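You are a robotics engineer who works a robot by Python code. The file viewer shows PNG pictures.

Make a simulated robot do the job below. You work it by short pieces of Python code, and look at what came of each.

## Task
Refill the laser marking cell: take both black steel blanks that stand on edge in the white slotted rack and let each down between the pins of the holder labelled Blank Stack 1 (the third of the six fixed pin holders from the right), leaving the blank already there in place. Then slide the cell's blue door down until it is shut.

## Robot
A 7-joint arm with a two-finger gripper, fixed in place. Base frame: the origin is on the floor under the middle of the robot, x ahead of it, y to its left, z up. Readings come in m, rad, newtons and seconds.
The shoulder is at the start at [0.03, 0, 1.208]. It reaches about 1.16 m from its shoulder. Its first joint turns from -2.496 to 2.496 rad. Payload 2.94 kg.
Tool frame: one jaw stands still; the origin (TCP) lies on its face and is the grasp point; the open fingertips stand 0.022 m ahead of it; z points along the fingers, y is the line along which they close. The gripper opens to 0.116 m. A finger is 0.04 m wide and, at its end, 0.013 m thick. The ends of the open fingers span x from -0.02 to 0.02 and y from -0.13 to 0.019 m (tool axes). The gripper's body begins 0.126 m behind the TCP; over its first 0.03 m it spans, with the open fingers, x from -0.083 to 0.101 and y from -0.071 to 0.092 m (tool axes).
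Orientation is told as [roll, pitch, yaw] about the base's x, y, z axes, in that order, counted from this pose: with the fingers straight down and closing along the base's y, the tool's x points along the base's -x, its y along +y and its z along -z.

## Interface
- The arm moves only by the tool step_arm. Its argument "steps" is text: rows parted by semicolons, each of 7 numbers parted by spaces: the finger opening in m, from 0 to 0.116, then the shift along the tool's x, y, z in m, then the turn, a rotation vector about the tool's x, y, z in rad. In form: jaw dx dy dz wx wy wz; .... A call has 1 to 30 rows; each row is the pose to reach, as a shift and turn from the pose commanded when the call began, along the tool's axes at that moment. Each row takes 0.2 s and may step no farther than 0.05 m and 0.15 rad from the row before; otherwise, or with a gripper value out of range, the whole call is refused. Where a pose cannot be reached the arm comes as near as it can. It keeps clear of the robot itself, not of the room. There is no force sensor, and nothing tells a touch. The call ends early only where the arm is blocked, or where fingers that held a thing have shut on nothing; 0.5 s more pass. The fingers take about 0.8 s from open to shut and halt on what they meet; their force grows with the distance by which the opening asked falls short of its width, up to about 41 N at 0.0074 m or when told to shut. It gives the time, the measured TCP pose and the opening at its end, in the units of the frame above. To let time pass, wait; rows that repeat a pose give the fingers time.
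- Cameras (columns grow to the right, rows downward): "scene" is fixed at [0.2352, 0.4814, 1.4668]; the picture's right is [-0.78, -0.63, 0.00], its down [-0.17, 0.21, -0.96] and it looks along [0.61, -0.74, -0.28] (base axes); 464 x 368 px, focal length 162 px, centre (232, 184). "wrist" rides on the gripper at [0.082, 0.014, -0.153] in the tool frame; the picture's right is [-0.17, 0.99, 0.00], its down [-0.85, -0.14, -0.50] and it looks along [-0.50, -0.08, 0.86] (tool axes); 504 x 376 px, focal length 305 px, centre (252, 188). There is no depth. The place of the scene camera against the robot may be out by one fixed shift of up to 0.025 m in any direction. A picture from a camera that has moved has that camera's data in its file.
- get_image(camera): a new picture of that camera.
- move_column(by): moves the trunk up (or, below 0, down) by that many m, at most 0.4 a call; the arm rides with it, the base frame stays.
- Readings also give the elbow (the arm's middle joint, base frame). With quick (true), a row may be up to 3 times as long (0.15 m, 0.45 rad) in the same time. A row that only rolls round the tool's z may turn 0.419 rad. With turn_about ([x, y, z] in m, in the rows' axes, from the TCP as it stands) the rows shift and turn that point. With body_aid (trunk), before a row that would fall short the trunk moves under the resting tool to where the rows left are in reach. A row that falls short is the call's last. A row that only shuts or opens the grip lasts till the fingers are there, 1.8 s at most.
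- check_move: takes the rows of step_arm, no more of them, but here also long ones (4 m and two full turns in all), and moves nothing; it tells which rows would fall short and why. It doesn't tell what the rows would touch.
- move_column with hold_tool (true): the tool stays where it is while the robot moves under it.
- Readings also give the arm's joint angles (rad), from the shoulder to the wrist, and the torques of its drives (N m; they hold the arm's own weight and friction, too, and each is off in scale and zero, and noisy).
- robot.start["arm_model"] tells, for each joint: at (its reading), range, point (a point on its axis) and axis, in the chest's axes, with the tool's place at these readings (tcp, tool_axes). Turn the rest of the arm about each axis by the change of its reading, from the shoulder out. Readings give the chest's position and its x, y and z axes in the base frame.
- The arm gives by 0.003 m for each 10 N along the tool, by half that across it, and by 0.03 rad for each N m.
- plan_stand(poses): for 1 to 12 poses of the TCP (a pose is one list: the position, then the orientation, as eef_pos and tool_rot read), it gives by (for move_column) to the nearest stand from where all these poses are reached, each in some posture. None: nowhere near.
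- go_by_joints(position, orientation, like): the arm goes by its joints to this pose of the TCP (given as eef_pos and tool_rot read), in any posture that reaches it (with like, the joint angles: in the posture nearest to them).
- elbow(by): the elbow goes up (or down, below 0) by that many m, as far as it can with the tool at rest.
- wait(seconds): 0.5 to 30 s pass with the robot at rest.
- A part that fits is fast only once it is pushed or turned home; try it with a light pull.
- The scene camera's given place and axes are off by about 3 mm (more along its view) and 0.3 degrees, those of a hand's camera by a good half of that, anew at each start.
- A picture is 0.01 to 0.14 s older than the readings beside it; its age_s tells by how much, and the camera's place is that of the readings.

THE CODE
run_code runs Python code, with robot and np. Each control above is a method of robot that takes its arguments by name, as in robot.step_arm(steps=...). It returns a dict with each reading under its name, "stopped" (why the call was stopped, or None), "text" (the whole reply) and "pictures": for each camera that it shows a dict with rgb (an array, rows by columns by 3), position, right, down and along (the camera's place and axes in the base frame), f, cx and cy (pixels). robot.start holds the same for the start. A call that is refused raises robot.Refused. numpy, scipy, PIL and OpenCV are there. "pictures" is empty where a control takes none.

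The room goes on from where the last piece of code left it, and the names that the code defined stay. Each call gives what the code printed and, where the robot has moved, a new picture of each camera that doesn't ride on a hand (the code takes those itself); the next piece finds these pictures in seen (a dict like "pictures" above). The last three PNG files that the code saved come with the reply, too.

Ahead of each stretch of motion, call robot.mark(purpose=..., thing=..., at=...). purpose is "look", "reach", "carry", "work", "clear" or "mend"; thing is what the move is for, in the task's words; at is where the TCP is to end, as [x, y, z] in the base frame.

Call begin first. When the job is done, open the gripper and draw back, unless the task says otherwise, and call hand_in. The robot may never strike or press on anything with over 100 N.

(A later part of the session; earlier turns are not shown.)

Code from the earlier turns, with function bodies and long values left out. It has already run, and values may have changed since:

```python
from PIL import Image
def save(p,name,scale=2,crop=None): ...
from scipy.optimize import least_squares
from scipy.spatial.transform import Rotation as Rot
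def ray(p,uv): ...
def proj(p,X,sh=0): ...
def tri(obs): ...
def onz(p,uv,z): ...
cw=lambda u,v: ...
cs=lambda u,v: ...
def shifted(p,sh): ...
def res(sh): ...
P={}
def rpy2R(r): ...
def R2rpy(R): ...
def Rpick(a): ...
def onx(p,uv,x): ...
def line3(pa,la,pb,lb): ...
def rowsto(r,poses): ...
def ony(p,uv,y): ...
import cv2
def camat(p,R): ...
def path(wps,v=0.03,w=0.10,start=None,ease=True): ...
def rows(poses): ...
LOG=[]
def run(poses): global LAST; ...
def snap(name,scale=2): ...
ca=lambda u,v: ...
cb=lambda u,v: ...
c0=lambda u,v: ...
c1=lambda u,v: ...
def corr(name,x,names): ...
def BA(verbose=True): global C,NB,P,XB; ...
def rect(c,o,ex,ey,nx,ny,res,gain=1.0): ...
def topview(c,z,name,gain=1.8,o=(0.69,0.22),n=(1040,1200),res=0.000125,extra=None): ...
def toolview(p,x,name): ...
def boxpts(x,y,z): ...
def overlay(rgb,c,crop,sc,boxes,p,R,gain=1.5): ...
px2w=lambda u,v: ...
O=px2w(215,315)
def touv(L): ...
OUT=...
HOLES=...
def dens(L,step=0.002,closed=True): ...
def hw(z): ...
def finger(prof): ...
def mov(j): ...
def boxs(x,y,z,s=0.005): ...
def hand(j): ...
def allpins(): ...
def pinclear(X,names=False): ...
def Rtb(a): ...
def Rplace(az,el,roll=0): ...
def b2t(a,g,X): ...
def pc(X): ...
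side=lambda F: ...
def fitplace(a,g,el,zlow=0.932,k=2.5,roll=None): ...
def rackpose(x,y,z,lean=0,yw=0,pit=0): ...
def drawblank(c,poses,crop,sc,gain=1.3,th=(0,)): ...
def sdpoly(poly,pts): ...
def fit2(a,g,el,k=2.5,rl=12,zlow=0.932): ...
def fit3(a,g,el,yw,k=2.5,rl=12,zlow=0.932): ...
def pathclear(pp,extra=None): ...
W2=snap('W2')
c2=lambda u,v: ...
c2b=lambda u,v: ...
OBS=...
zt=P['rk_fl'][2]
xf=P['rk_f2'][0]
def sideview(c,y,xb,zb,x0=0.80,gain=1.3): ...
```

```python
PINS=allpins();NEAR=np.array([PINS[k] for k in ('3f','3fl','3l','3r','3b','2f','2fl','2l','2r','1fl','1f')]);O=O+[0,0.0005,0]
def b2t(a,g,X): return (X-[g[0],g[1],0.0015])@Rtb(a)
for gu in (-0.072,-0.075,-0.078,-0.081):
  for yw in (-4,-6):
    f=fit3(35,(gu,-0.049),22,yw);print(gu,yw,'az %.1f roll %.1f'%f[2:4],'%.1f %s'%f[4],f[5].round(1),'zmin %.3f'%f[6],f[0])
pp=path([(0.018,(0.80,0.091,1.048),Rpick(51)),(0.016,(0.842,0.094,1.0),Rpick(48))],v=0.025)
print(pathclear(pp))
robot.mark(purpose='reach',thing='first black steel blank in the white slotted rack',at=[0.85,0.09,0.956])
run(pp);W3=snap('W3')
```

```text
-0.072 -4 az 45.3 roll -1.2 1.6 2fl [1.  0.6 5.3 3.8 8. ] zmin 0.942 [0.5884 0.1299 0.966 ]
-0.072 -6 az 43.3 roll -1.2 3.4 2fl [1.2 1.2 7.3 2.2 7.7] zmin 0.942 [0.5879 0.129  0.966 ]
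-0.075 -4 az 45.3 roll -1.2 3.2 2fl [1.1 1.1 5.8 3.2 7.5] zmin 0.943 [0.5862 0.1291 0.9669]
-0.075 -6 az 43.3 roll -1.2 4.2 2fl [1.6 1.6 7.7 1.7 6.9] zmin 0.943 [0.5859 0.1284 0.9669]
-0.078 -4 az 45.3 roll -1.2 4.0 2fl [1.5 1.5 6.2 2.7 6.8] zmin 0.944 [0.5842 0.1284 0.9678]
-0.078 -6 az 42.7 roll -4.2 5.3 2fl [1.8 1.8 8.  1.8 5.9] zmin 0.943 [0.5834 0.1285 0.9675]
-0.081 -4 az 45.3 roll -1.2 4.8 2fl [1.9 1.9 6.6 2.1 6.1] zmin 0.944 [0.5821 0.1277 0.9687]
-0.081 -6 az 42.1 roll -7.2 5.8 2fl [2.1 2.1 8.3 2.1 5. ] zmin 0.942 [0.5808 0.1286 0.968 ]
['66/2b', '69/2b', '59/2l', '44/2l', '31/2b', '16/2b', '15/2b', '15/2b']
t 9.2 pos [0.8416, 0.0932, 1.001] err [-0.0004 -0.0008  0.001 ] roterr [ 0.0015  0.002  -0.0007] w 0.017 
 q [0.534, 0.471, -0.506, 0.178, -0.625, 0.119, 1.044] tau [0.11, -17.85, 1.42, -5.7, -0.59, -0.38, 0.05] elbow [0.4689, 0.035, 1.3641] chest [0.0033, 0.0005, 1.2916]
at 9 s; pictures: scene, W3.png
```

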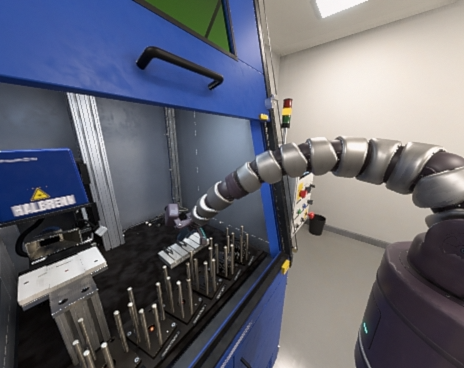

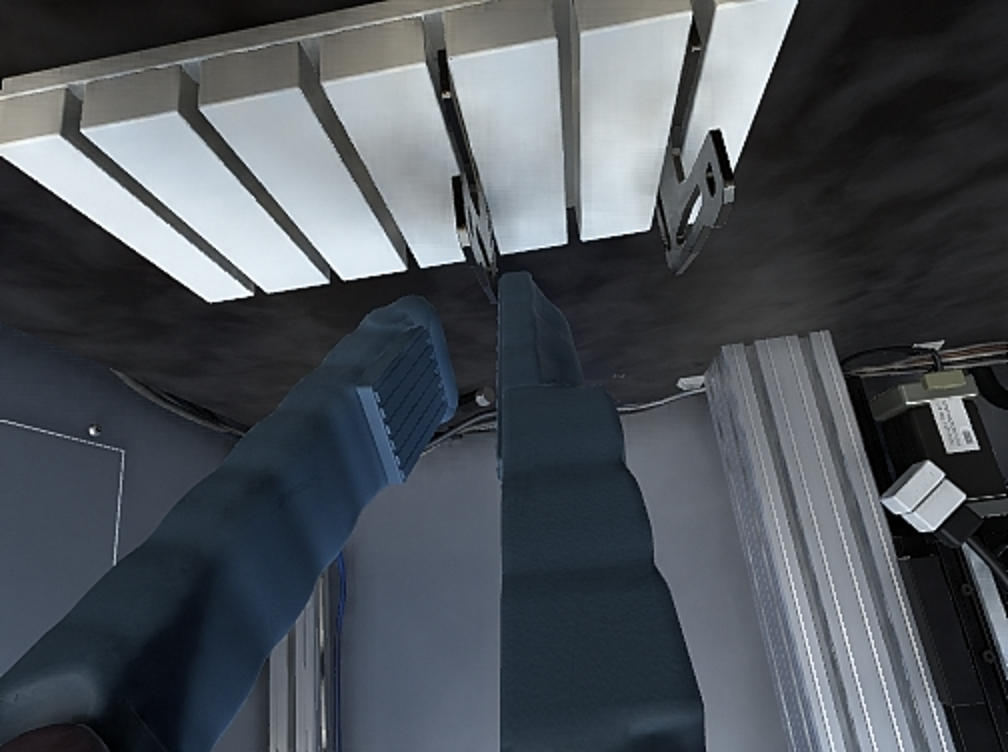

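```python
AM=robot.start['arm_model']
SEQ=[(1,'y',1)]*3+[(2,'x',1)]*2+[(3,'y',1)]*4+[(4,'z',1)]+[(5,'y',1)]*3+[(6,'z',1)]
def fk(q,L,chest=(0,0,0)):
    p=np.array([0.0289,0.0004,-0.084])+chest;R=Rot.from_euler('z',-q[0]).as_matrix();pts=[]
    for (i,a,s),l in zip(SEQ,L):
        p=p+R[:,2]*l;pts.append(p);R=R@Rot.from_euler(a,s*q[i]).as_matrix()
    return p+R[:,2]*L[-1],R,np.array(pts)
L0=np.array([0.165,0.056,0.056,0.055,0.055,0.1,0.1,0.09,0.08,0.04,0.06,0.05,0.05,0.01,0.203])
data=[robot.start]+LOG
def f(L):
    r=[(fk(d['joint angles'],L,np.array(d['chest position']))[0]-d['eef_pos'])/0.002 for d in data]
    p,R,pts=fk(AM['at'],L);A=np.array(AM['point'])
    r+=[(p-AM['tcp'])/0.001,(pts[:3].mean(0)-A[1])/0.001,(pts[3:5].mean(0)-A[2])/0.001,(pts[5:9].mean(0)-A[3])/0.001,(pts[10:13].mean(0)-A[5])/0.01,(L-L0)/0.03]
    return np.concatenate(r)
s=least_squares(f,L0);print(s.x,s.fun.round(1));print(fk(AM['at'],s.x))
print(fk(LAST['joint angles'],s.x,np.array(LAST['chest position'])))
save(W3,'a.png',7,(200,0,400,160))
```

```text
[ 0.2366 -0.0191  0.0034  0.09    0.1038 -0.2175  0.508   0.1254 -0.3126  0.094   0.114   0.2327 -0.0921  0.0959  0.2889] [ -1.4  -0.9  -0.9  11.9   0.4  14.7  16.1   4.1   7.   -1.6  12.   -0.6  -1.5  -3.4  -4.1   1.4  -0.2   3.6   1.5   1.2   5.  -21.   11.6 -15.7
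  -3.8   0.2   9.5   2.4  -2.5  -1.8   1.2   1.6 -10.6  13.6   1.2 -13.1   1.8   1.8   6.1  -4.7   2.9   2.9]
(array([ 0.3627, -0.093 ,  0.1786]), array([[-1.    ,  0.0001, -0.0002],
       [ 0.0001,  1.    ,  0.0003],
       [ 0.0002,  0.0003, -1.    ]]), array([[ 0.0289,  0.0004,  0.1526],
       [ 0.029 ,  0.0004,  0.1334],
       [ 0.029 ,  0.0004,  0.1369],
       [ 0.0276,  0.0005,  0.2268],
       [ 0.0251, -0.008 ,  0.3302],
       [ 0.0324,  0.0281,  0.1158],
       [ 0.1823, -0.07  ,  0.5912],
       [ 0.2564, -0.095 ,  0.6892],
       [-0.0003, -0.0379,  0.5202],
       [ 0.0899, -0.0516,  0.5427],
       [ 0.1993, -0.0683,  0.57  ],
       [ 0.4145, -0.101 ,  0.4876],
       [ 0.3628, -0.0931,  0.5634],
       [ 0.3628, -0.0931,  0.4675]]))
(array([0.8385, 0.1172, 0.9999]), array([[-0.7455,  0.0028,  0.6665],
       [ 0.0005,  1.    , -0.0037],
       [-0.6665, -0.0025, -0.7455]]), array([[ 0.0322,  0.0009,  1.4442],
       [ 0.0247,  0.0053,  1.4271],
       [ 0.0271,  0.0039,  1.4291],
       [ 0.1036, -0.0413,  1.4433],
       [ 0.2064, -0.0436,  1.4575],
       [ 0.0145, -0.1444,  1.4394],
       [ 0.4677,  0.08  ,  1.3922],
       [ 0.5773,  0.131 ,  1.3589],
       [ 0.3184,  0.0191,  1.4936],
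       [ 0.3895,  0.0471,  1.4389],
       [ 0.4757,  0.0811,  1.3725],
       [ 0.6471,  0.1277,  1.2222],
       [ 0.5821,  0.1186,  1.2867],
       [ 0.646 ,  0.1183,  1.2152]]))
at 9 s; pictures: a.png
```

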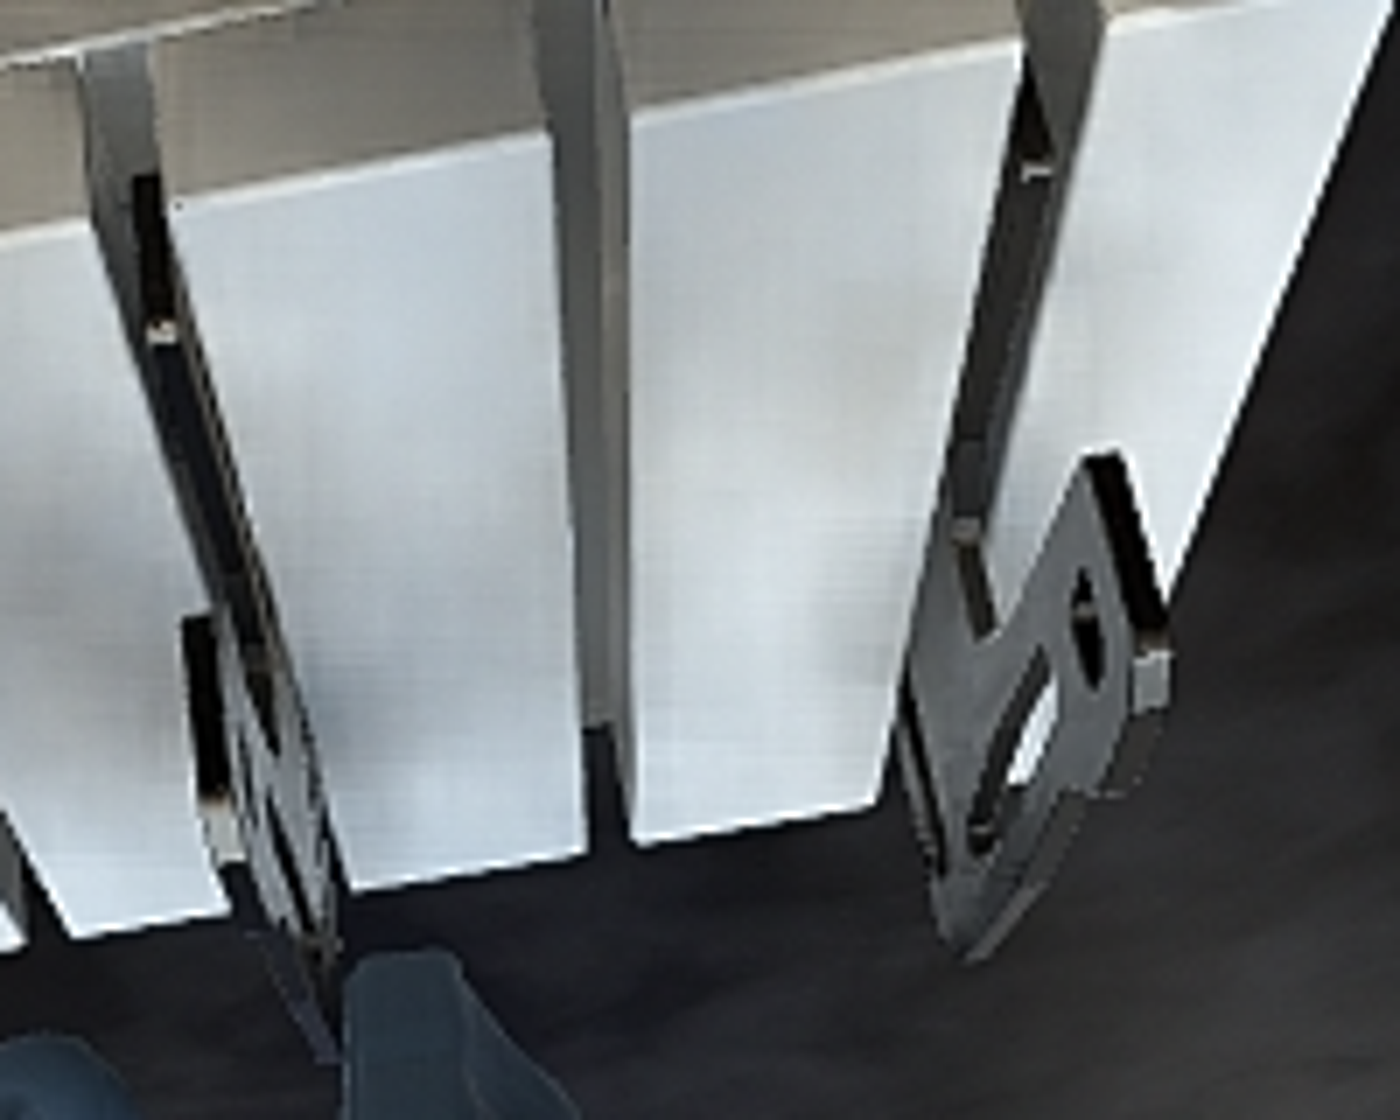

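```python
L0=np.array([0.085,0.068,0.068,0.068,0.068,0.068,0.068,0.068,0.068,0.068,0.06,0.06,0.06,0.06,0.203])
def f(L):
    r=[(fk(d['joint angles'],L,np.array(d['chest position']))[0]-d['eef_pos'])/0.003 for d in data]
    p,R,pts=fk(AM['at'],L);A=np.array(AM['point'])
    r+=[(p-AM['tcp'])/0.001,((pts[[2,4,8,9,12,13]]-A[1:])/0.001).ravel(),(L-L0)/0.03]
    return np.concatenate(r)
s=least_squares(f,L0);LL=s.x;print(s.x,s.fun.round(1)[:15])
print(fk(LAST['joint angles'],LL,np.array(LAST['chest position']))[2])
RNG=np.array(AM['range'])
def ik(p,R,q0,ch=1.2916,fix=None):
    def g(q):
        a,B,_=fk(q,LL,np.array([0.002,0,ch]));r=np.r_[(a-p)*100,Rot.from_matrix(B@R.T).as_rotvec()*20,(q-q0)*0.01]
        return r if fix is None else np.r_[r,(q[2]-fix)*10]
    s=least_squares(g,np.clip(q0,RNG[:,0]+.01,RNG[:,1]-.01),bounds=RNG.T);return s.x,np.abs(s.fun[:6]).max()
for nm,p,R in [('g1',(0.85,0.09,0.956),Rpick(46)),('set',(0.89,0.126,0.956),Rpick(46)),('g2',(0.87,0.126,0.954),Rpick(35)),('place',(0.584,0.128,0.968),Rplace(44,22))]:
    for j3 in (-0.6,-0.4,-0.2,0,0.3):
        q,e=ik(np.array(p),R,np.array(LAST['joint angles']),fix=j3);pts=fk(q,LL,np.array([0.002,0,1.2916]))[2]
        print(nm,q.round(2),round(e,3),pts[8],pts[10],pts[11],pts[12])
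c3=lambda u,v:np.array([200+u/7,v/7])
OBS+=[('rk_f1','W3',c3(1063,28)),('rk_f2','W3',c3(591,121)),('rk_f3','W3',c3(128,210)),('rk_b2','W3',c3(612,850)),('rk_b4','W3',c3(50,945)),('rk_br','W3',np.array([210/2,303.5/2])),('b1','W3',c3(1103,452)),('b2','W3',c3(198,616))]
BA(False)
for k in ('rk_f2','rk_b2','rk_f3','b1','b2','3b','3r','2b'):print(k,P[k])
Image.fromarray(drawblank(C['W3'],[rackpose(0.908,0.1595,0.9055),rackpose(0.908,0.087,0.9055)],(200,0,400,160),7,1.0,(0,0.003))).save('b.png')
```

```text
[0.0872 0.0655 0.0687 0.0693 0.067  0.0703 0.0661 0.0675 0.0688 0.0683 0.0685 0.0564 0.0751 0.0601 0.2033] [-0.4  0.5  0.7 -0.1  0.4  0.1  0.3  0.4  0.5 -0.   0.1 -0.1 -0.   0.1 -0.3]
[[ 0.0322  0.0009  1.2948]
 [ 0.0578 -0.0142  1.3531]
 [ 0.1056 -0.0425  1.3936]
 [ 0.1646 -0.0774  1.4045]
 [ 0.231  -0.0789  1.4137]
 [ 0.293  -0.0463  1.4195]
 [ 0.352  -0.0171  1.4134]
 [ 0.4111  0.0104  1.3954]
 [ 0.468   0.035   1.3658]
 [ 0.5197  0.0554  1.326 ]
 [ 0.5714  0.0758  1.2862]
 [ 0.6129  0.0871  1.2498]
 [ 0.666   0.0945  1.1972]
 [ 0.706   0.0943  1.1524]]
g1 [ 0.78  0.64 -0.6   0.06 -0.99  0.21  0.93] 0.0 [ 0.4526 -0.0058  1.2656] [0.5638 0.0589 1.2194] [0.6093 0.0774 1.1918] [0.667  0.09   1.1455]
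g1 [ 0.39  0.5  -0.4   0.2  -1.18  0.09  1.5 ] 0.0 [0.4822 0.0385 1.3318] [0.5757 0.0738 1.2384] [0.6148 0.0835 1.199 ] [0.667  0.09   1.1455]
g1 [ 0.1   0.48 -0.2   0.25 -1.86  0.06  2.11] 0.0 [0.4948 0.0614 1.3486] [0.58   0.081  1.2435] [0.6165 0.0864 1.2009] [0.667  0.09   1.1455]
g1 [-0.15  0.47 -0.    0.27 -2.35  0.05  2.46] 0.0 [0.4984 0.0716 1.3529] [0.5811 0.0842 1.2447] [0.617  0.0877 1.2014] [0.667  0.09   1.1455]
g1 [-0.54  0.48  0.3   0.23 -2.78  0.01  2.7 ] 0.001 [0.4845 0.0876 1.3419] [0.5769 0.0893 1.2411] [0.6153 0.0897 1.1999] [0.667  0.09   1.1455]
set [ 0.53  0.65 -0.48  0.02 -0.89  0.21  0.84] 0.458 [0.4779 0.033  1.2547] [0.5936 0.0942 1.215 ] [0.6407 0.1117 1.1895] [0.6998 0.1239 1.1448]
set [ 0.4   0.6  -0.4   0.06 -0.81  0.18  0.9 ] 0.0 [0.4914 0.0444 1.2761] [0.6042 0.0998 1.2222] [0.6497 0.1154 1.1928] [0.707  0.126  1.1455]
set [ 0.09  0.53 -0.2   0.15 -0.89  0.1   1.09] 0.0 [0.5066 0.0754 1.3148] [0.6107 0.11   1.2332] [0.6527 0.1196 1.1969] [0.707  0.126  1.1455]
set [-0.2   0.52 -0.    0.18 -0.86  0.06  0.99] 0.0 [0.5085 0.0959 1.3227] [0.6116 0.1165 1.2353] [0.6532 0.1222 1.1977] [0.707  0.126  1.1455]
set [-0.63  0.56  0.3   0.12  0.06  0.08  0.01] 0.0 [0.4887 0.1256 1.2999] [0.6052 0.1259 1.2283] [0.6505 0.1259 1.1949] [0.707  0.126  1.1455]
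g2 [ 0.67  0.65 -0.56  0.09 -1.59  0.18  1.55] 0.101 [0.4521 0.0225 1.2442] [0.5491 0.0924 1.1778] [0.5925 0.1121 1.1478] [0.6532 0.1255 1.1056]
g2 [ 0.34  0.54 -0.4   0.2  -1.97  0.14  2.25] 0.0 [0.4766 0.0622 1.2928] [0.5585 0.1057 1.1923] [0.5972 0.1178 1.1532] [0.6542 0.126  1.1051]
g2 [ 0.04  0.51 -0.2   0.25 -2.4   0.14  2.68] 0.0 [0.4887 0.0892 1.3103] [0.5623 0.1143 1.1979] [0.5987 0.1213 1.1554] [0.6542 0.126  1.1051]
g2 [-0.22  0.5  -0.    0.27 -2.69  0.14  2.85] 0.0 [0.4914 0.1026 1.3144] [0.5632 0.1186 1.1992] [0.5991 0.123  1.1559] [0.6542 0.126  1.1051]
g2 [-0.6   0.52  0.27  0.23 -2.86  0.1   2.9 ] 0.46 [0.4761 0.1281 1.3046] [0.5607 0.1339 1.1973] [0.5996 0.1349 1.1566] [0.6564 0.1346 1.1074]
place [ 0.57  0.42 -0.6   0.53 -0.24 -0.55  1.76] 0.0 [ 0.3855 -0.0039  1.3017] [ 0.3604 -0.0643  1.1816] [ 0.3708 -0.0675  1.1264] [ 0.4083 -0.0416  1.0667]
place [ 0.48  0.43 -0.4   0.53 -0.5  -0.53  1.57] 0.0 [ 0.4107 -0.0403  1.3074] [ 0.3708 -0.0782  1.1823] [ 0.3756 -0.0734  1.1263] [ 0.4083 -0.0416  1.0667]
place [ 0.39  0.44 -0.2   0.53 -0.75 -0.5   1.4 ] 0.0 [ 0.4218 -0.0809  1.3072] [ 0.376  -0.0926  1.1789] [ 0.3782 -0.0793  1.1242] [ 0.4083 -0.0416  1.0667]
place [ 0.3   0.45 -0.    0.53 -0.98 -0.45  1.27] 0.0 [ 0.4189 -0.1175  1.3027] [ 0.376  -0.1045  1.1736] [ 0.3785 -0.0838  1.1212] [ 0.4083 -0.0416  1.0667]
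place [ 0.12  0.46  0.3   0.52 -1.3  -0.38  1.19] 0.0 [ 0.3929 -0.1553  1.2935] [ 0.3683 -0.1148  1.1653] [ 0.3759 -0.0873  1.1167] [ 0.4083 -0.0416  1.0667]
rms 0.366363475137079 mount [ 0.0004 -0.0003 -0.001  -0.0018 -0.0048  0.0011] scene [-0.0126 -0.0096 -0.0037 -0.0037  0.0025  0.0031]
rk_f2 [0.8059 0.1247 0.9254]
rk_b2 [0.9165 0.1249 0.9254]
rk_f3 [0.8059 0.0886 0.9254]
b1 [0.8209 0.1605 0.9517]
b2 [0.8225 0.0884 0.9509]
3b [0.6598 0.1765 1.0623]
3r [0.6163 0.1194 1.0623]
2b [0.6603 0.0746 1.0623]
at 9 s; pictures: b.png
```

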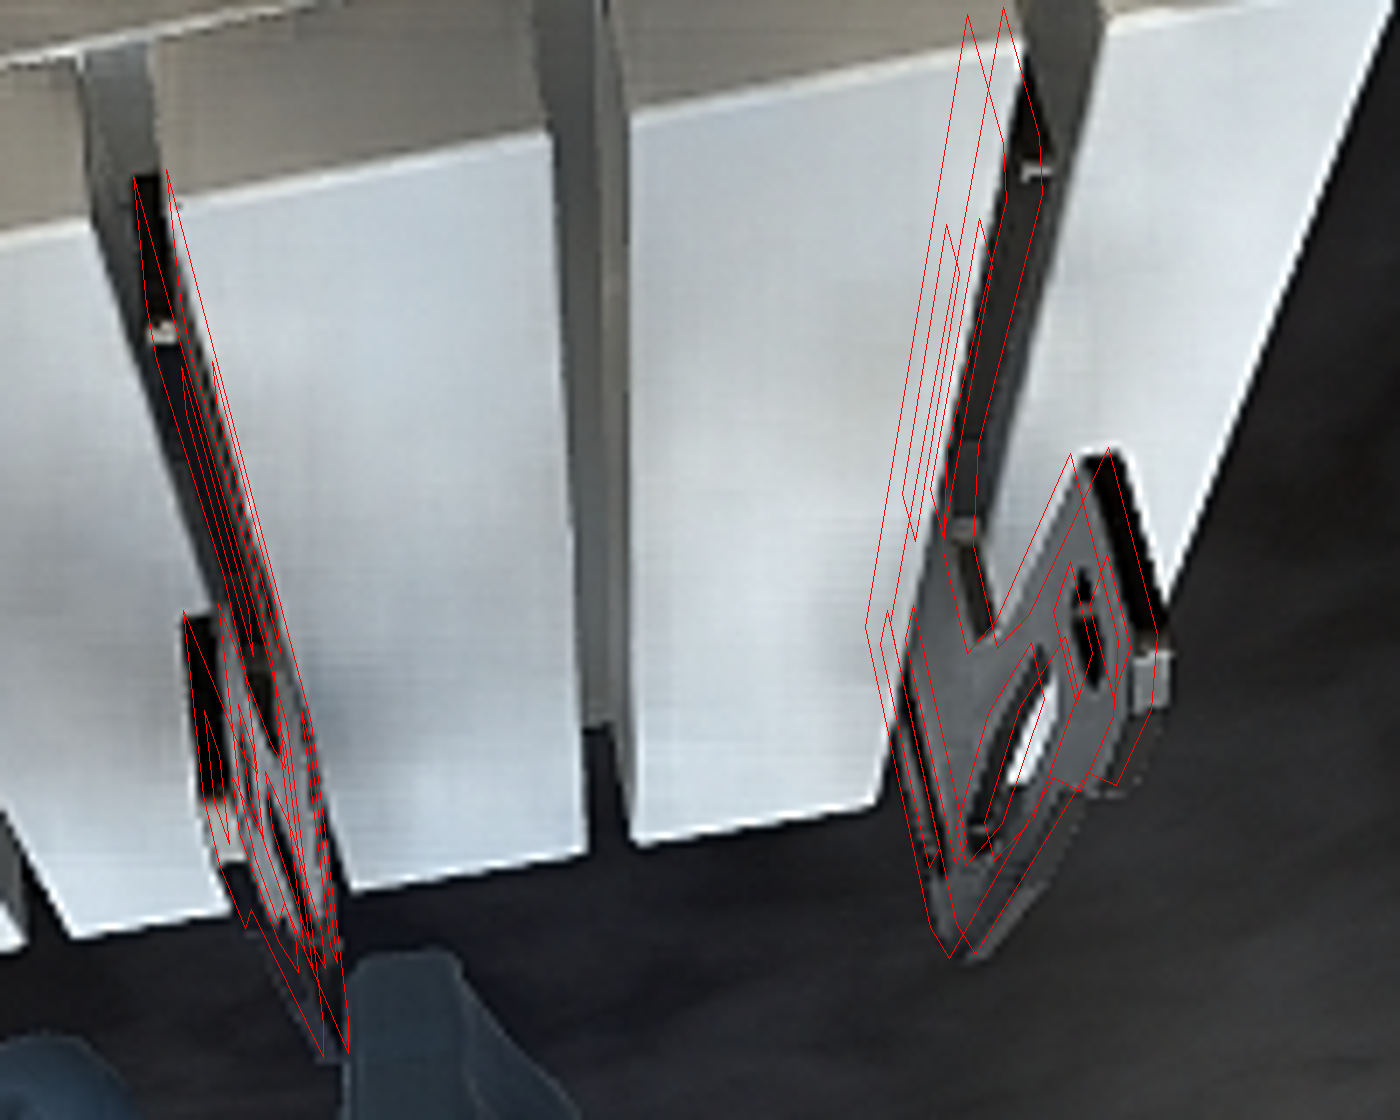

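```python
PINS=allpins();NEAR=np.array([PINS[k] for k in ('3f','3fl','3l','3r','3b','2f','2fl','2l','2r','1fl','1f')])
m=np.zeros((800,1000),np.uint8);f=lambda L:np.c_[-L[:,0]*1e4,-L[:,1]*1e4].astype(np.int32)
cv2.fillPoly(m,[f(OUT)],1);cv2.fillPoly(m,[f(h) for h in HOLES],0);print('com',np.argwhere(m).mean(0)/10,'area',m.sum()/100)
pp=path([(0.015,(0.847,0.0935,0.972),Rpick(47)),(0.013,(0.849,0.0902,0.9585),Rpick(46))],v=0.014)
print(pathclear(pp),robot.check_move(steps=rows(pp))['text'])
run(pp+[(0.0,pp[-1][1],pp[-1][2])]);W4=snap('W4')
```

```text
com [27.0456 40.3869] area 2913.63
['14/2b', '13/2b', '13/2b', '12/2b', '11/2b', '10/2b'] every row is in reach
t 11.2 pos [0.849, 0.0899, 0.9602] err [ 0.     -0.0003  0.0017] roterr [-0.0029 -0.0021 -0.0028] w 0.0031 
 q [0.616, 0.548, -0.529, 0.134, -0.963, 0.145, 1.199] tau [0.3, -17.61, -0.89, -6.69, -0.81, -0.52, 0.0] elbow [0.4668, 0.016, 1.3068] chest [0.0033, 0.0005, 1.2915]
at 11 s; pictures: scene, W4.png
```

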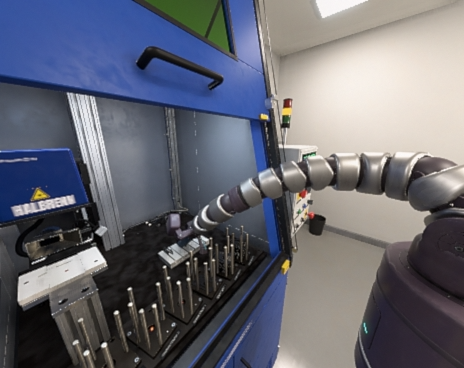

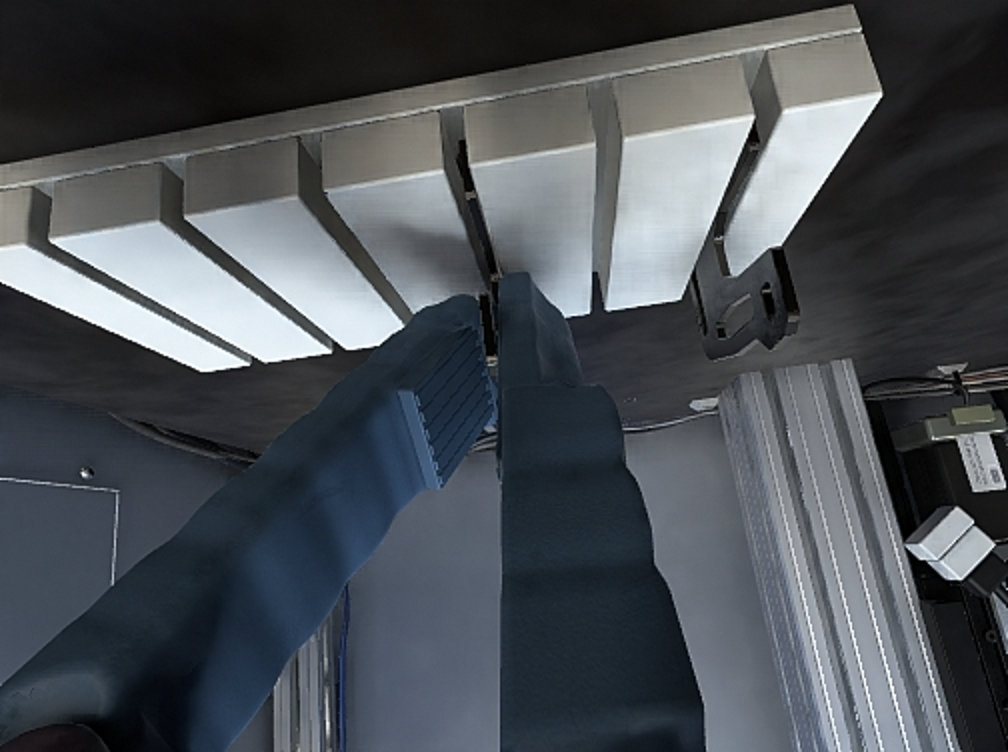

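```python
save(W4,'a.png',6,(205,0,450,190))
```

```text
at 11 s; pictures: a.png
```

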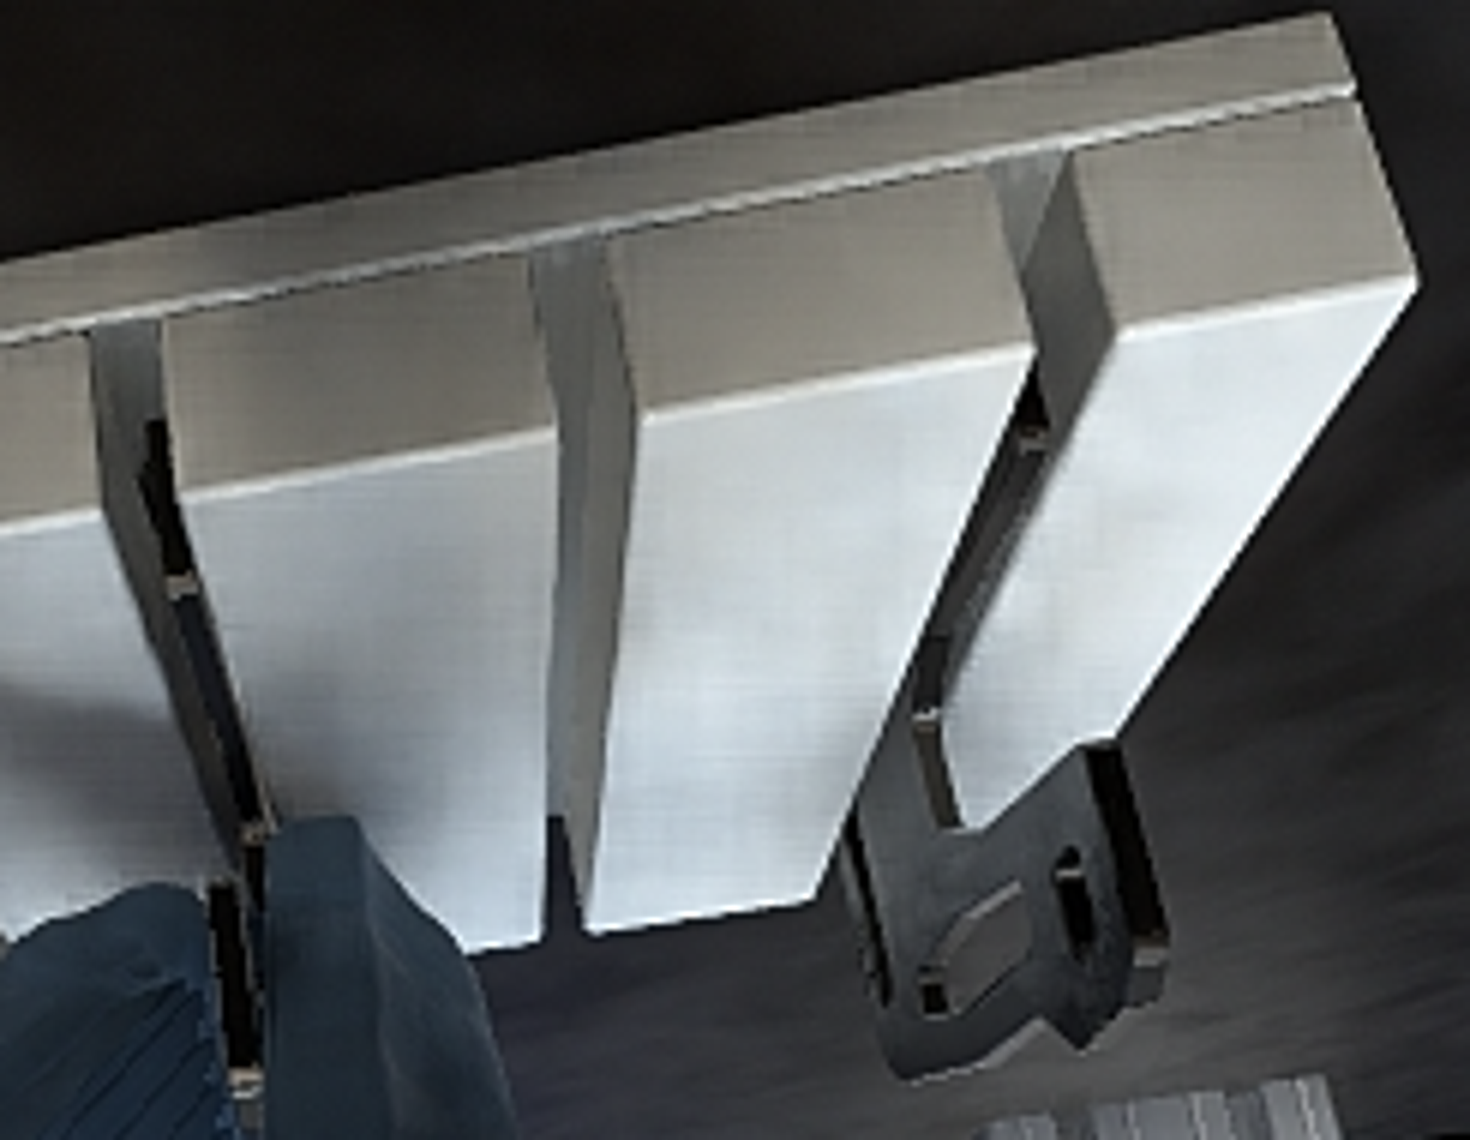

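```python
c4=lambda u,v:np.array([205+u/6,v/6])
OBS+=[('rk_fl','W4',c4(1421,280)),('rk_f1','W4',c4(1074,338)),('rk_f2','W4',c4(597,421)),('rk_f3','W4',c4(140,503)),('rk_b2','W4',c4(563,940)),('rk_br','W4',np.array([201/2,373/2])),('b1','W4',c4(1098,741)),('b2','W4',c4(222,880))]
BA(False);print(dict(zip(NB,XB[12:12+6*len(NB)].reshape(-1,6))))
for k in ('rk_f2','rk_b2','rk_f3','rk_f1','b1','b2','3b','3r','2b','s3'):print(k,P[k])
xf=P['rk_f2'][0];print('floor',onx(C['W4'],c4(570,240),xf),'bottom',onx(C['W4'],c4(555,158),xf))
print('b1 lower leg tip top',tri([(C['W4'],c4(1033,436)),(C['W3'],c3(1037,166)),(C['W2'],c2(992,364))]))
print('b1 bulge corner',tri([(C['W4'],c4(1152,945)),(C['W3'],c3(1152,648)),(C['W2'],c2(1080,690))]))
print('b1 far top',tri([(C['W4'],c4(910,1082)),(C['W3'],c3(970,962)),(C['W2'],c2(952,1025))]))
print('b2 low corner',tri([(C['W4'],c4(156,420)),(C['W3'],c3(148,176)),(C['W2'],c2(326,371))]))
Image.fromarray(drawblank(C['W4'],[rackpose(0.905,0.1595,0.908),rackpose(0.905,0.0872,0.908)],(205,40,410,190),7,1.0,(0,0.0025))).save('b.png')
Image.fromarray(sideview(C['W4'],0.1595,0.905,0.908)).save('a.png')
```

```text
rms 0.4421415308148861 mount [ 0.0004 -0.0003 -0.0011 -0.0022 -0.0054  0.0013] scene [-0.0127 -0.0095 -0.0032 -0.0032  0.002   0.0032]
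  big b2 W4 [-1.9353  0.0371]
{'W0': array([ 0.0004, -0.    , -0.    ,  0.    , -0.0007,  0.    ]), 'W1': array([-0.0004,  0.0003,  0.0001,  0.0008, -0.0006,  0.0003]), 'W2': array([-0.0003, -0.    ,  0.0002, -0.0004, -0.0001, -0.0007]), 'W3': array([ 0.0009,  0.0001, -0.    ,  0.0003, -0.0001, -0.0004]), 'W4': array([-0.0005, -0.0003, -0.0002,  0.0001,  0.0005,  0.0006])}
rk_f2 [0.8061 0.1248 0.9258]
rk_b2 [0.9169 0.125  0.9259]
rk_f3 [0.8062 0.0889 0.9259]
rk_f1 [0.806  0.1604 0.9259]
b1 [0.8222 0.1611 0.9514]
b2 [0.8238 0.0891 0.9506]
3b [0.6602 0.1767 1.0626]
3r [0.6166 0.1196 1.0625]
2b [0.6606 0.0747 1.0626]
s3 [0.5766 0.109  0.9293]
floor [0.8061 0.1252 0.909 ] bottom [0.8061 0.1253 0.9011]
b1 lower leg tip top (array([0.8208, 0.1615, 0.9241]), [array([-0.25,  0.09]), array([0.02, 0.05]), array([ 0.15, -0.14])])
b1 bulge corner (array([0.825 , 0.1619, 0.9679]), [array([-0.77,  0.06]), array([-0.  ,  0.41]), array([ 0.39, -0.36])])
b1 far top (array([0.8986, 0.1605, 0.9572]), [array([-0.43,  0.13]), array([-0.4, -0.1]), array([ 0.57, -0.09])])
b2 low corner (array([0.8208, 0.0887, 0.9072]), [array([-0.87, -0.29]), array([ 0.17, -0.18]), array([0.35, 0.19])])
at 11 s; pictures: b.png, a.png
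```

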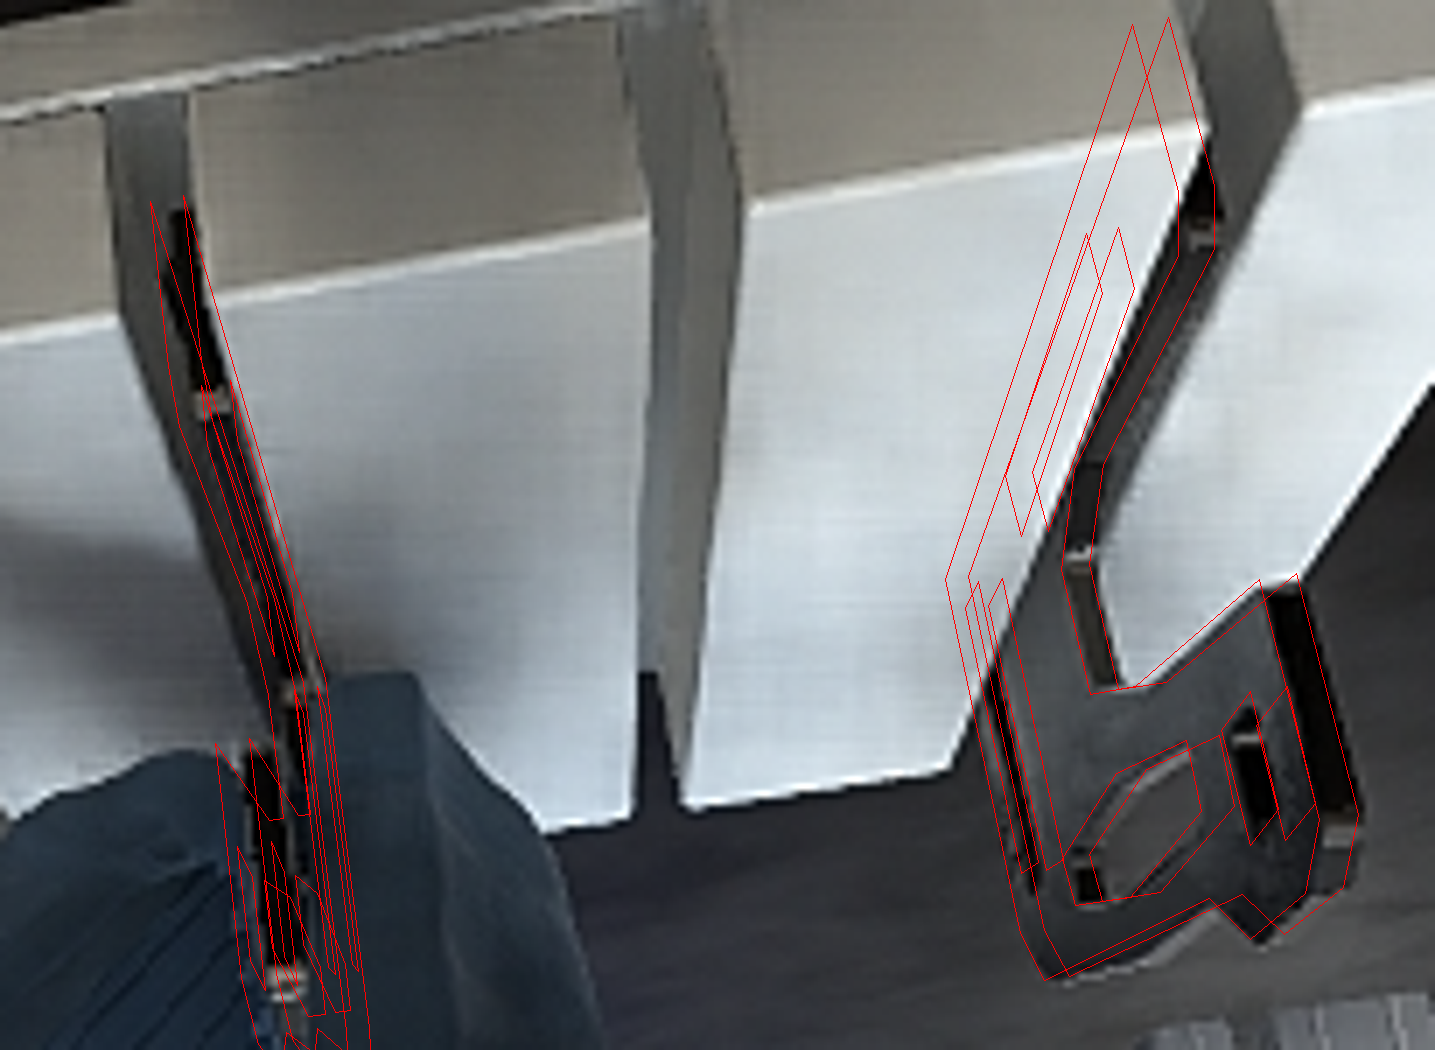

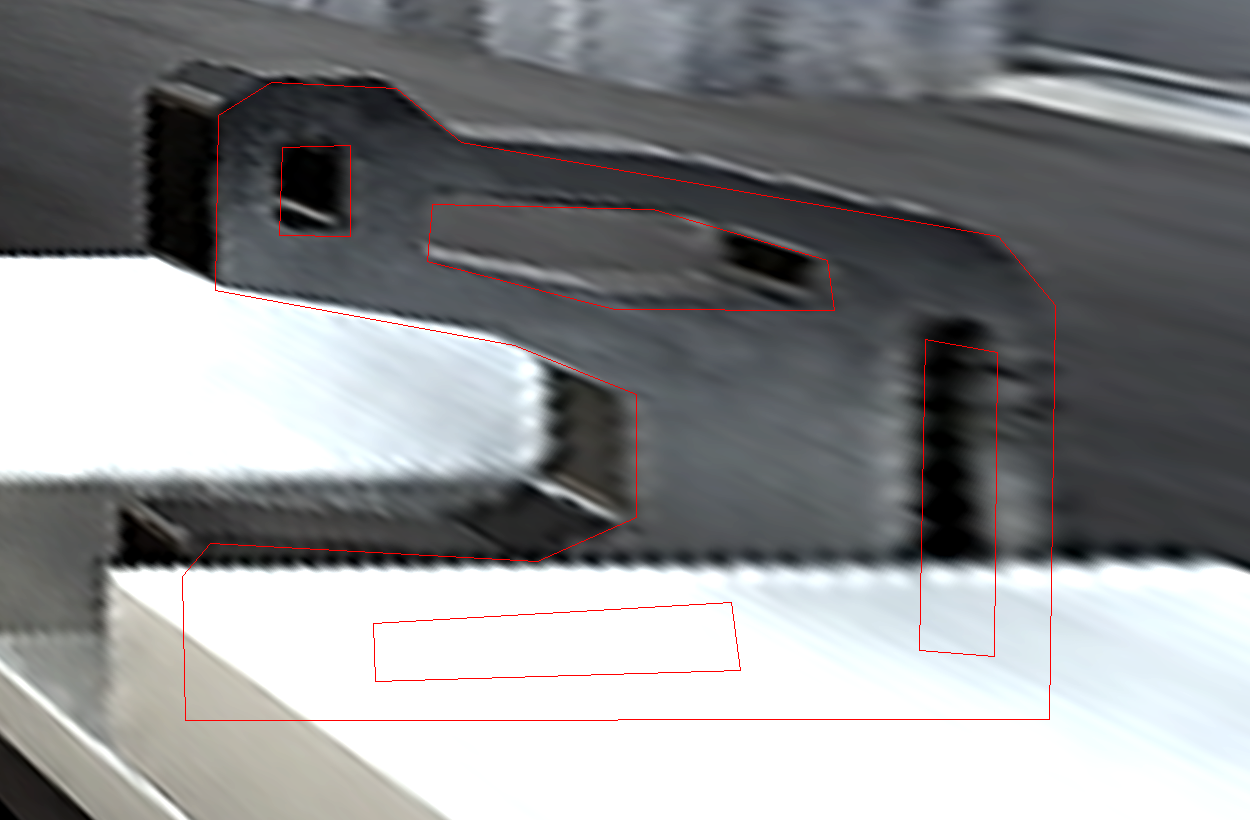

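```python
OUT=np.array([[0,0],[0.2,-41.8],[-5.3,-48.8],[-22,-52.3],[-40,-55.8],[-58.8,-57.9],[-65.6,-63.4],[-78.5,-64.0],[-83.2,-60.3],[-83.3,-43.3],[-53.6,-37.8],[-41.8,-32.6],[-41.8,-20.6],[-51.2,-15.8],[-84,-17.3],[-86.3,-14.8],[-86.3,0]])/1000;OUT=np.c_[OUT,np.zeros(len(OUT))];OUTD=dens(OUT,0.001)
robot.mark(purpose='carry',thing='first black steel blank, to the free slot for a flatter grip',at=[0.887,0.125,0.959])
R=Rpick(46)
pp=path([(0,(0.855,0.0895,0.981),R),(0,(0.866,0.100,0.991),R),(0,(0.882,0.121,0.991),R),(0,(0.887,0.1252,0.983),R)],v=0.014)
print(pathclear(pp),robot.check_move(steps=rows(pp+[(0,np.array((0.887,0.1252,0.958)),R)]))['text']);print(np.array([a[1] for a in pp]))
run(pp);W5=snap('W5');save(W5,'a.png',6,(185,0,400,170))
```

```text
['9/2b', '9/2b', '11/2b', '22/2b', '35/2b', '32/3b', '33/3b', '34/3b'] every row is in reach
[[0.8495 0.0899 0.9636]
 [0.8518 0.0895 0.9733]
 [0.8564 0.0901 0.9833]
 [0.8645 0.0983 0.9907]
 [0.8724 0.1083 0.991 ]
 [0.8801 0.1189 0.991 ]
 [0.885  0.1237 0.9876]
 [0.887  0.1252 0.983 ]]
t 13.5 pos [0.8874, 0.1263, 0.9863] err [0.0004 0.0011 0.0033] roterr [-0.005  -0.0031 -0.0039] w 0.0031 
 q [0.377, 0.548, -0.4, 0.105, -0.766, 0.164, 0.976] tau [0.48, -22.73, -0.13, -8.11, -0.77, -1.01, -0.02] elbow [0.4942, 0.0499, 1.3179] chest [0.004, 0.001, 1.2917]
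at 14 s; pictures: scene, W5.png, a.png
```

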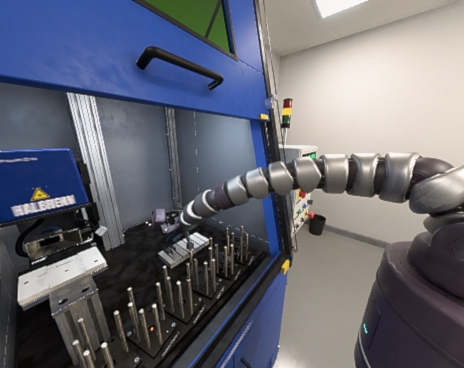

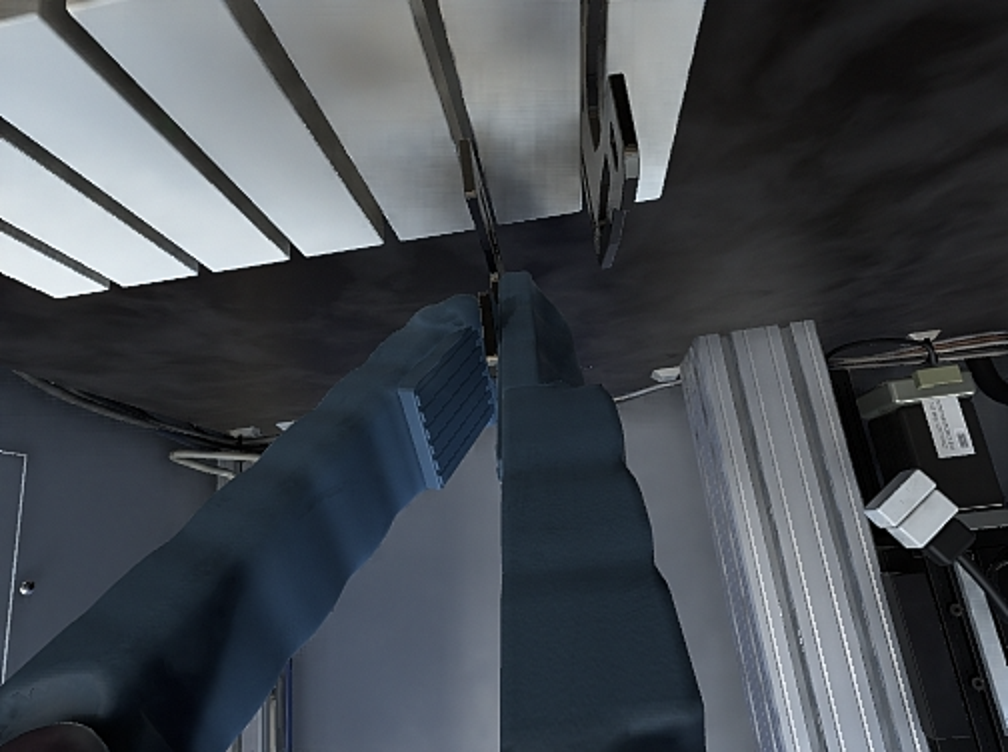

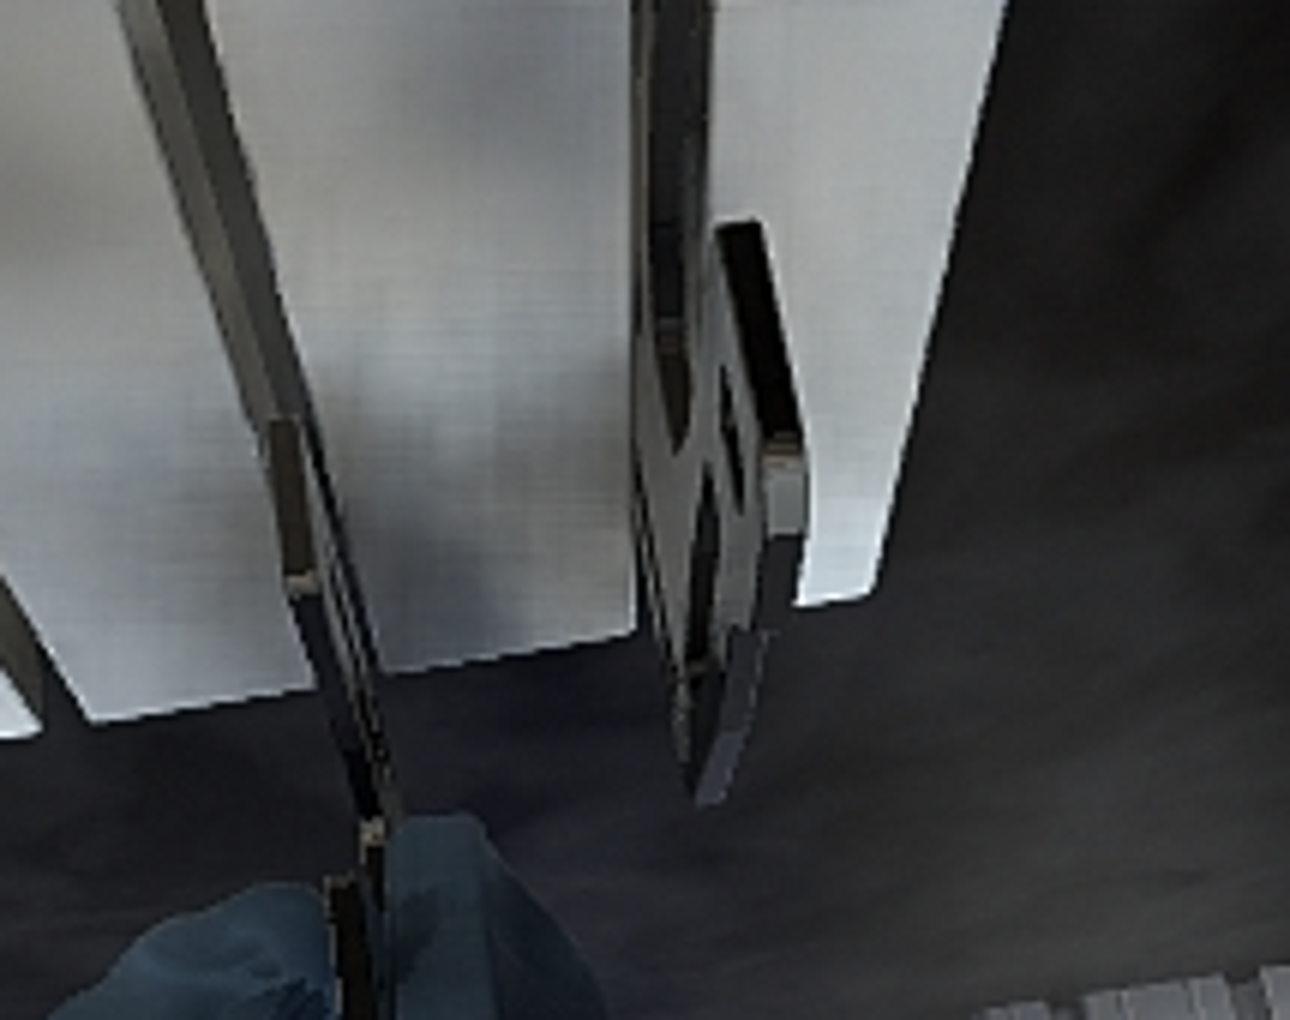

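```python
c5=lambda u,v:np.array([185+u/6,v/6]);cc=corr('W5',XB,NB)
print('slot',onz(cc,c5(250,420),0.9259),onz(cc,c5(314,420),0.9259),'blank',onz(cc,c5(284,419),0.908+0.026))
Ho=hand(0.010)
for e in (33,34,35,36):
    Rr=Rpick(e);p=np.array([0.8645,0.1265,0.956]);print('    ',e,{k:'%.0f %s'%pinclear(p+Ho[k]@Rr.T,True) for k in ('body','cam','ball')})
R=Rpick(46)
pp=path([(0,(0.8875,0.125,0.9572),R)],v=0.012)
run(pp);W6=snap('W6')
```

```text
slot [0.8647 0.1207 0.9259] [0.8663 0.1265 0.9259] blank [0.8547 0.125  0.934 ]
     33 {'body': '16 2b', 'cam': '14 3b', 'ball': '8 3r'}
     34 {'body': '17 2b', 'cam': '14 3b', 'ball': '12 3r'}
     35 {'body': '19 2b', 'cam': '14 3b', 'ball': '15 3b'}
     36 {'body': '20 2b', 'cam': '14 3b', 'ball': '18 3b'}
t 15.0 pos [0.8884, 0.1255, 0.9605] err [0.0009 0.0005 0.0033] roterr [ 0.     -0.0071  0.005 ] w 0.0031 
 q [0.319, 0.56, -0.354, 0.11, -0.846, 0.141, 1.026] tau [5.06, -2.95, -0.32, -1.06, -0.25, 3.85, -0.28] elbow [0.4963, 0.0543, 1.3017] chest [0.0035, 0.0009, 1.2919]
at 15 s; pictures: scene, W6.png
```

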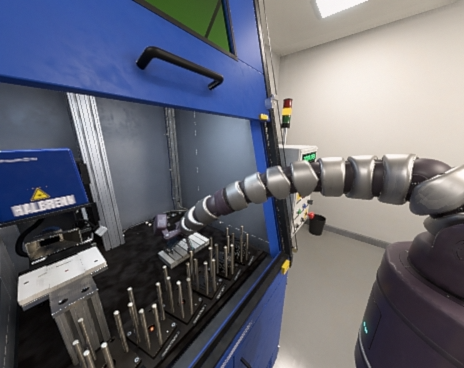

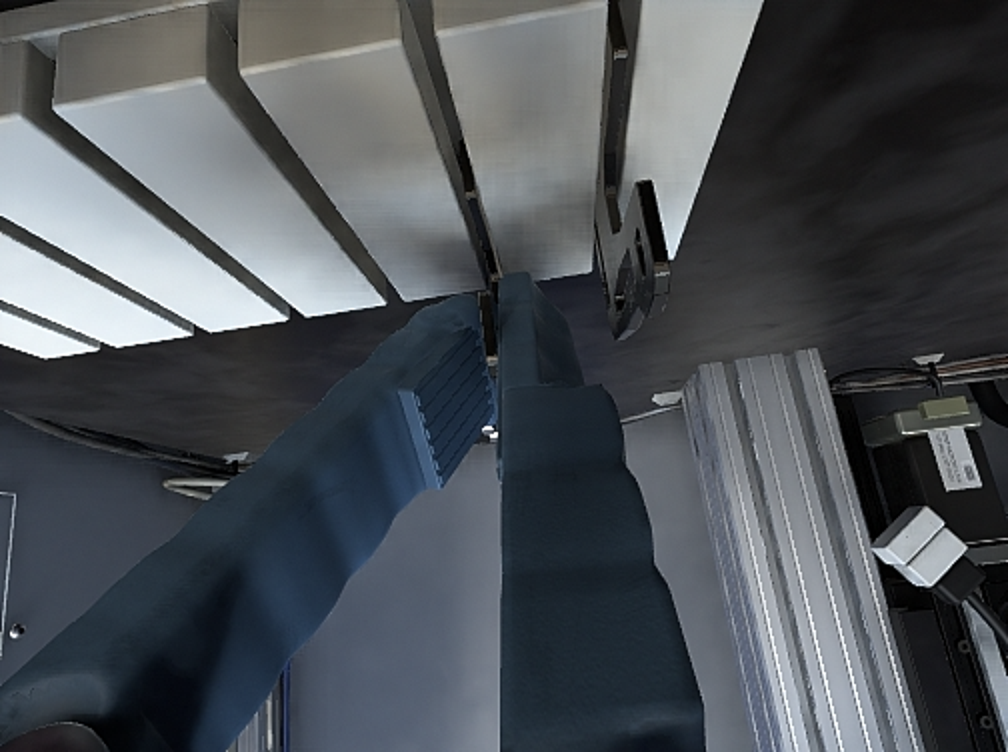

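```python
robot.mark(purpose='reach',thing='first black steel blank, by the tip of its upper leg',at=[0.865,0.126,0.956])
first=[(0.011,np.array([0.8875,0.1255,0.959]),Rpick(46))]
st=dict(j=0.011,p=first[0][1],R=first[0][2])
pp=first+path([(0.011,(0.877,0.1278,0.958),Rpick(41)),(0.011,(0.8655,0.1262,0.956),Rpick(34.5))],v=0.012,w=0.05,start=st)
print(pathclear(pp),robot.check_move(steps=rows(pp))['text'])
run(pp);W7=snap('W7');save(W7,'a.png',6,(185,20,400,210));S7=robot.get_image(camera='scene')['pictures']['scene'];save(S7,'s.png',8,(140,185,280,305))
```

```text
['34/3b', '32/3b', '27/3b', '22/3b', '18/3b', '15/3b', '14/3b', '14/3r'] every row is in reach
t 17.0 pos [0.8653, 0.1268, 0.9573] err [-0.0002  0.0006  0.0013] roterr [ 0.0017 -0.0013 -0.0015] w 0.0105 
 q [0.717, 0.66, -0.595, 0.089, -1.616, 0.188, 1.531] tau [-0.59, -12.8, -6.89, -6.14, -1.19, -0.02, -0.02] elbow [0.4448, 0.0188, 1.2374] chest [0.0023, 0.0, 1.2901]
at 17 s; pictures: scene, W7.png, a.png, s.png
```

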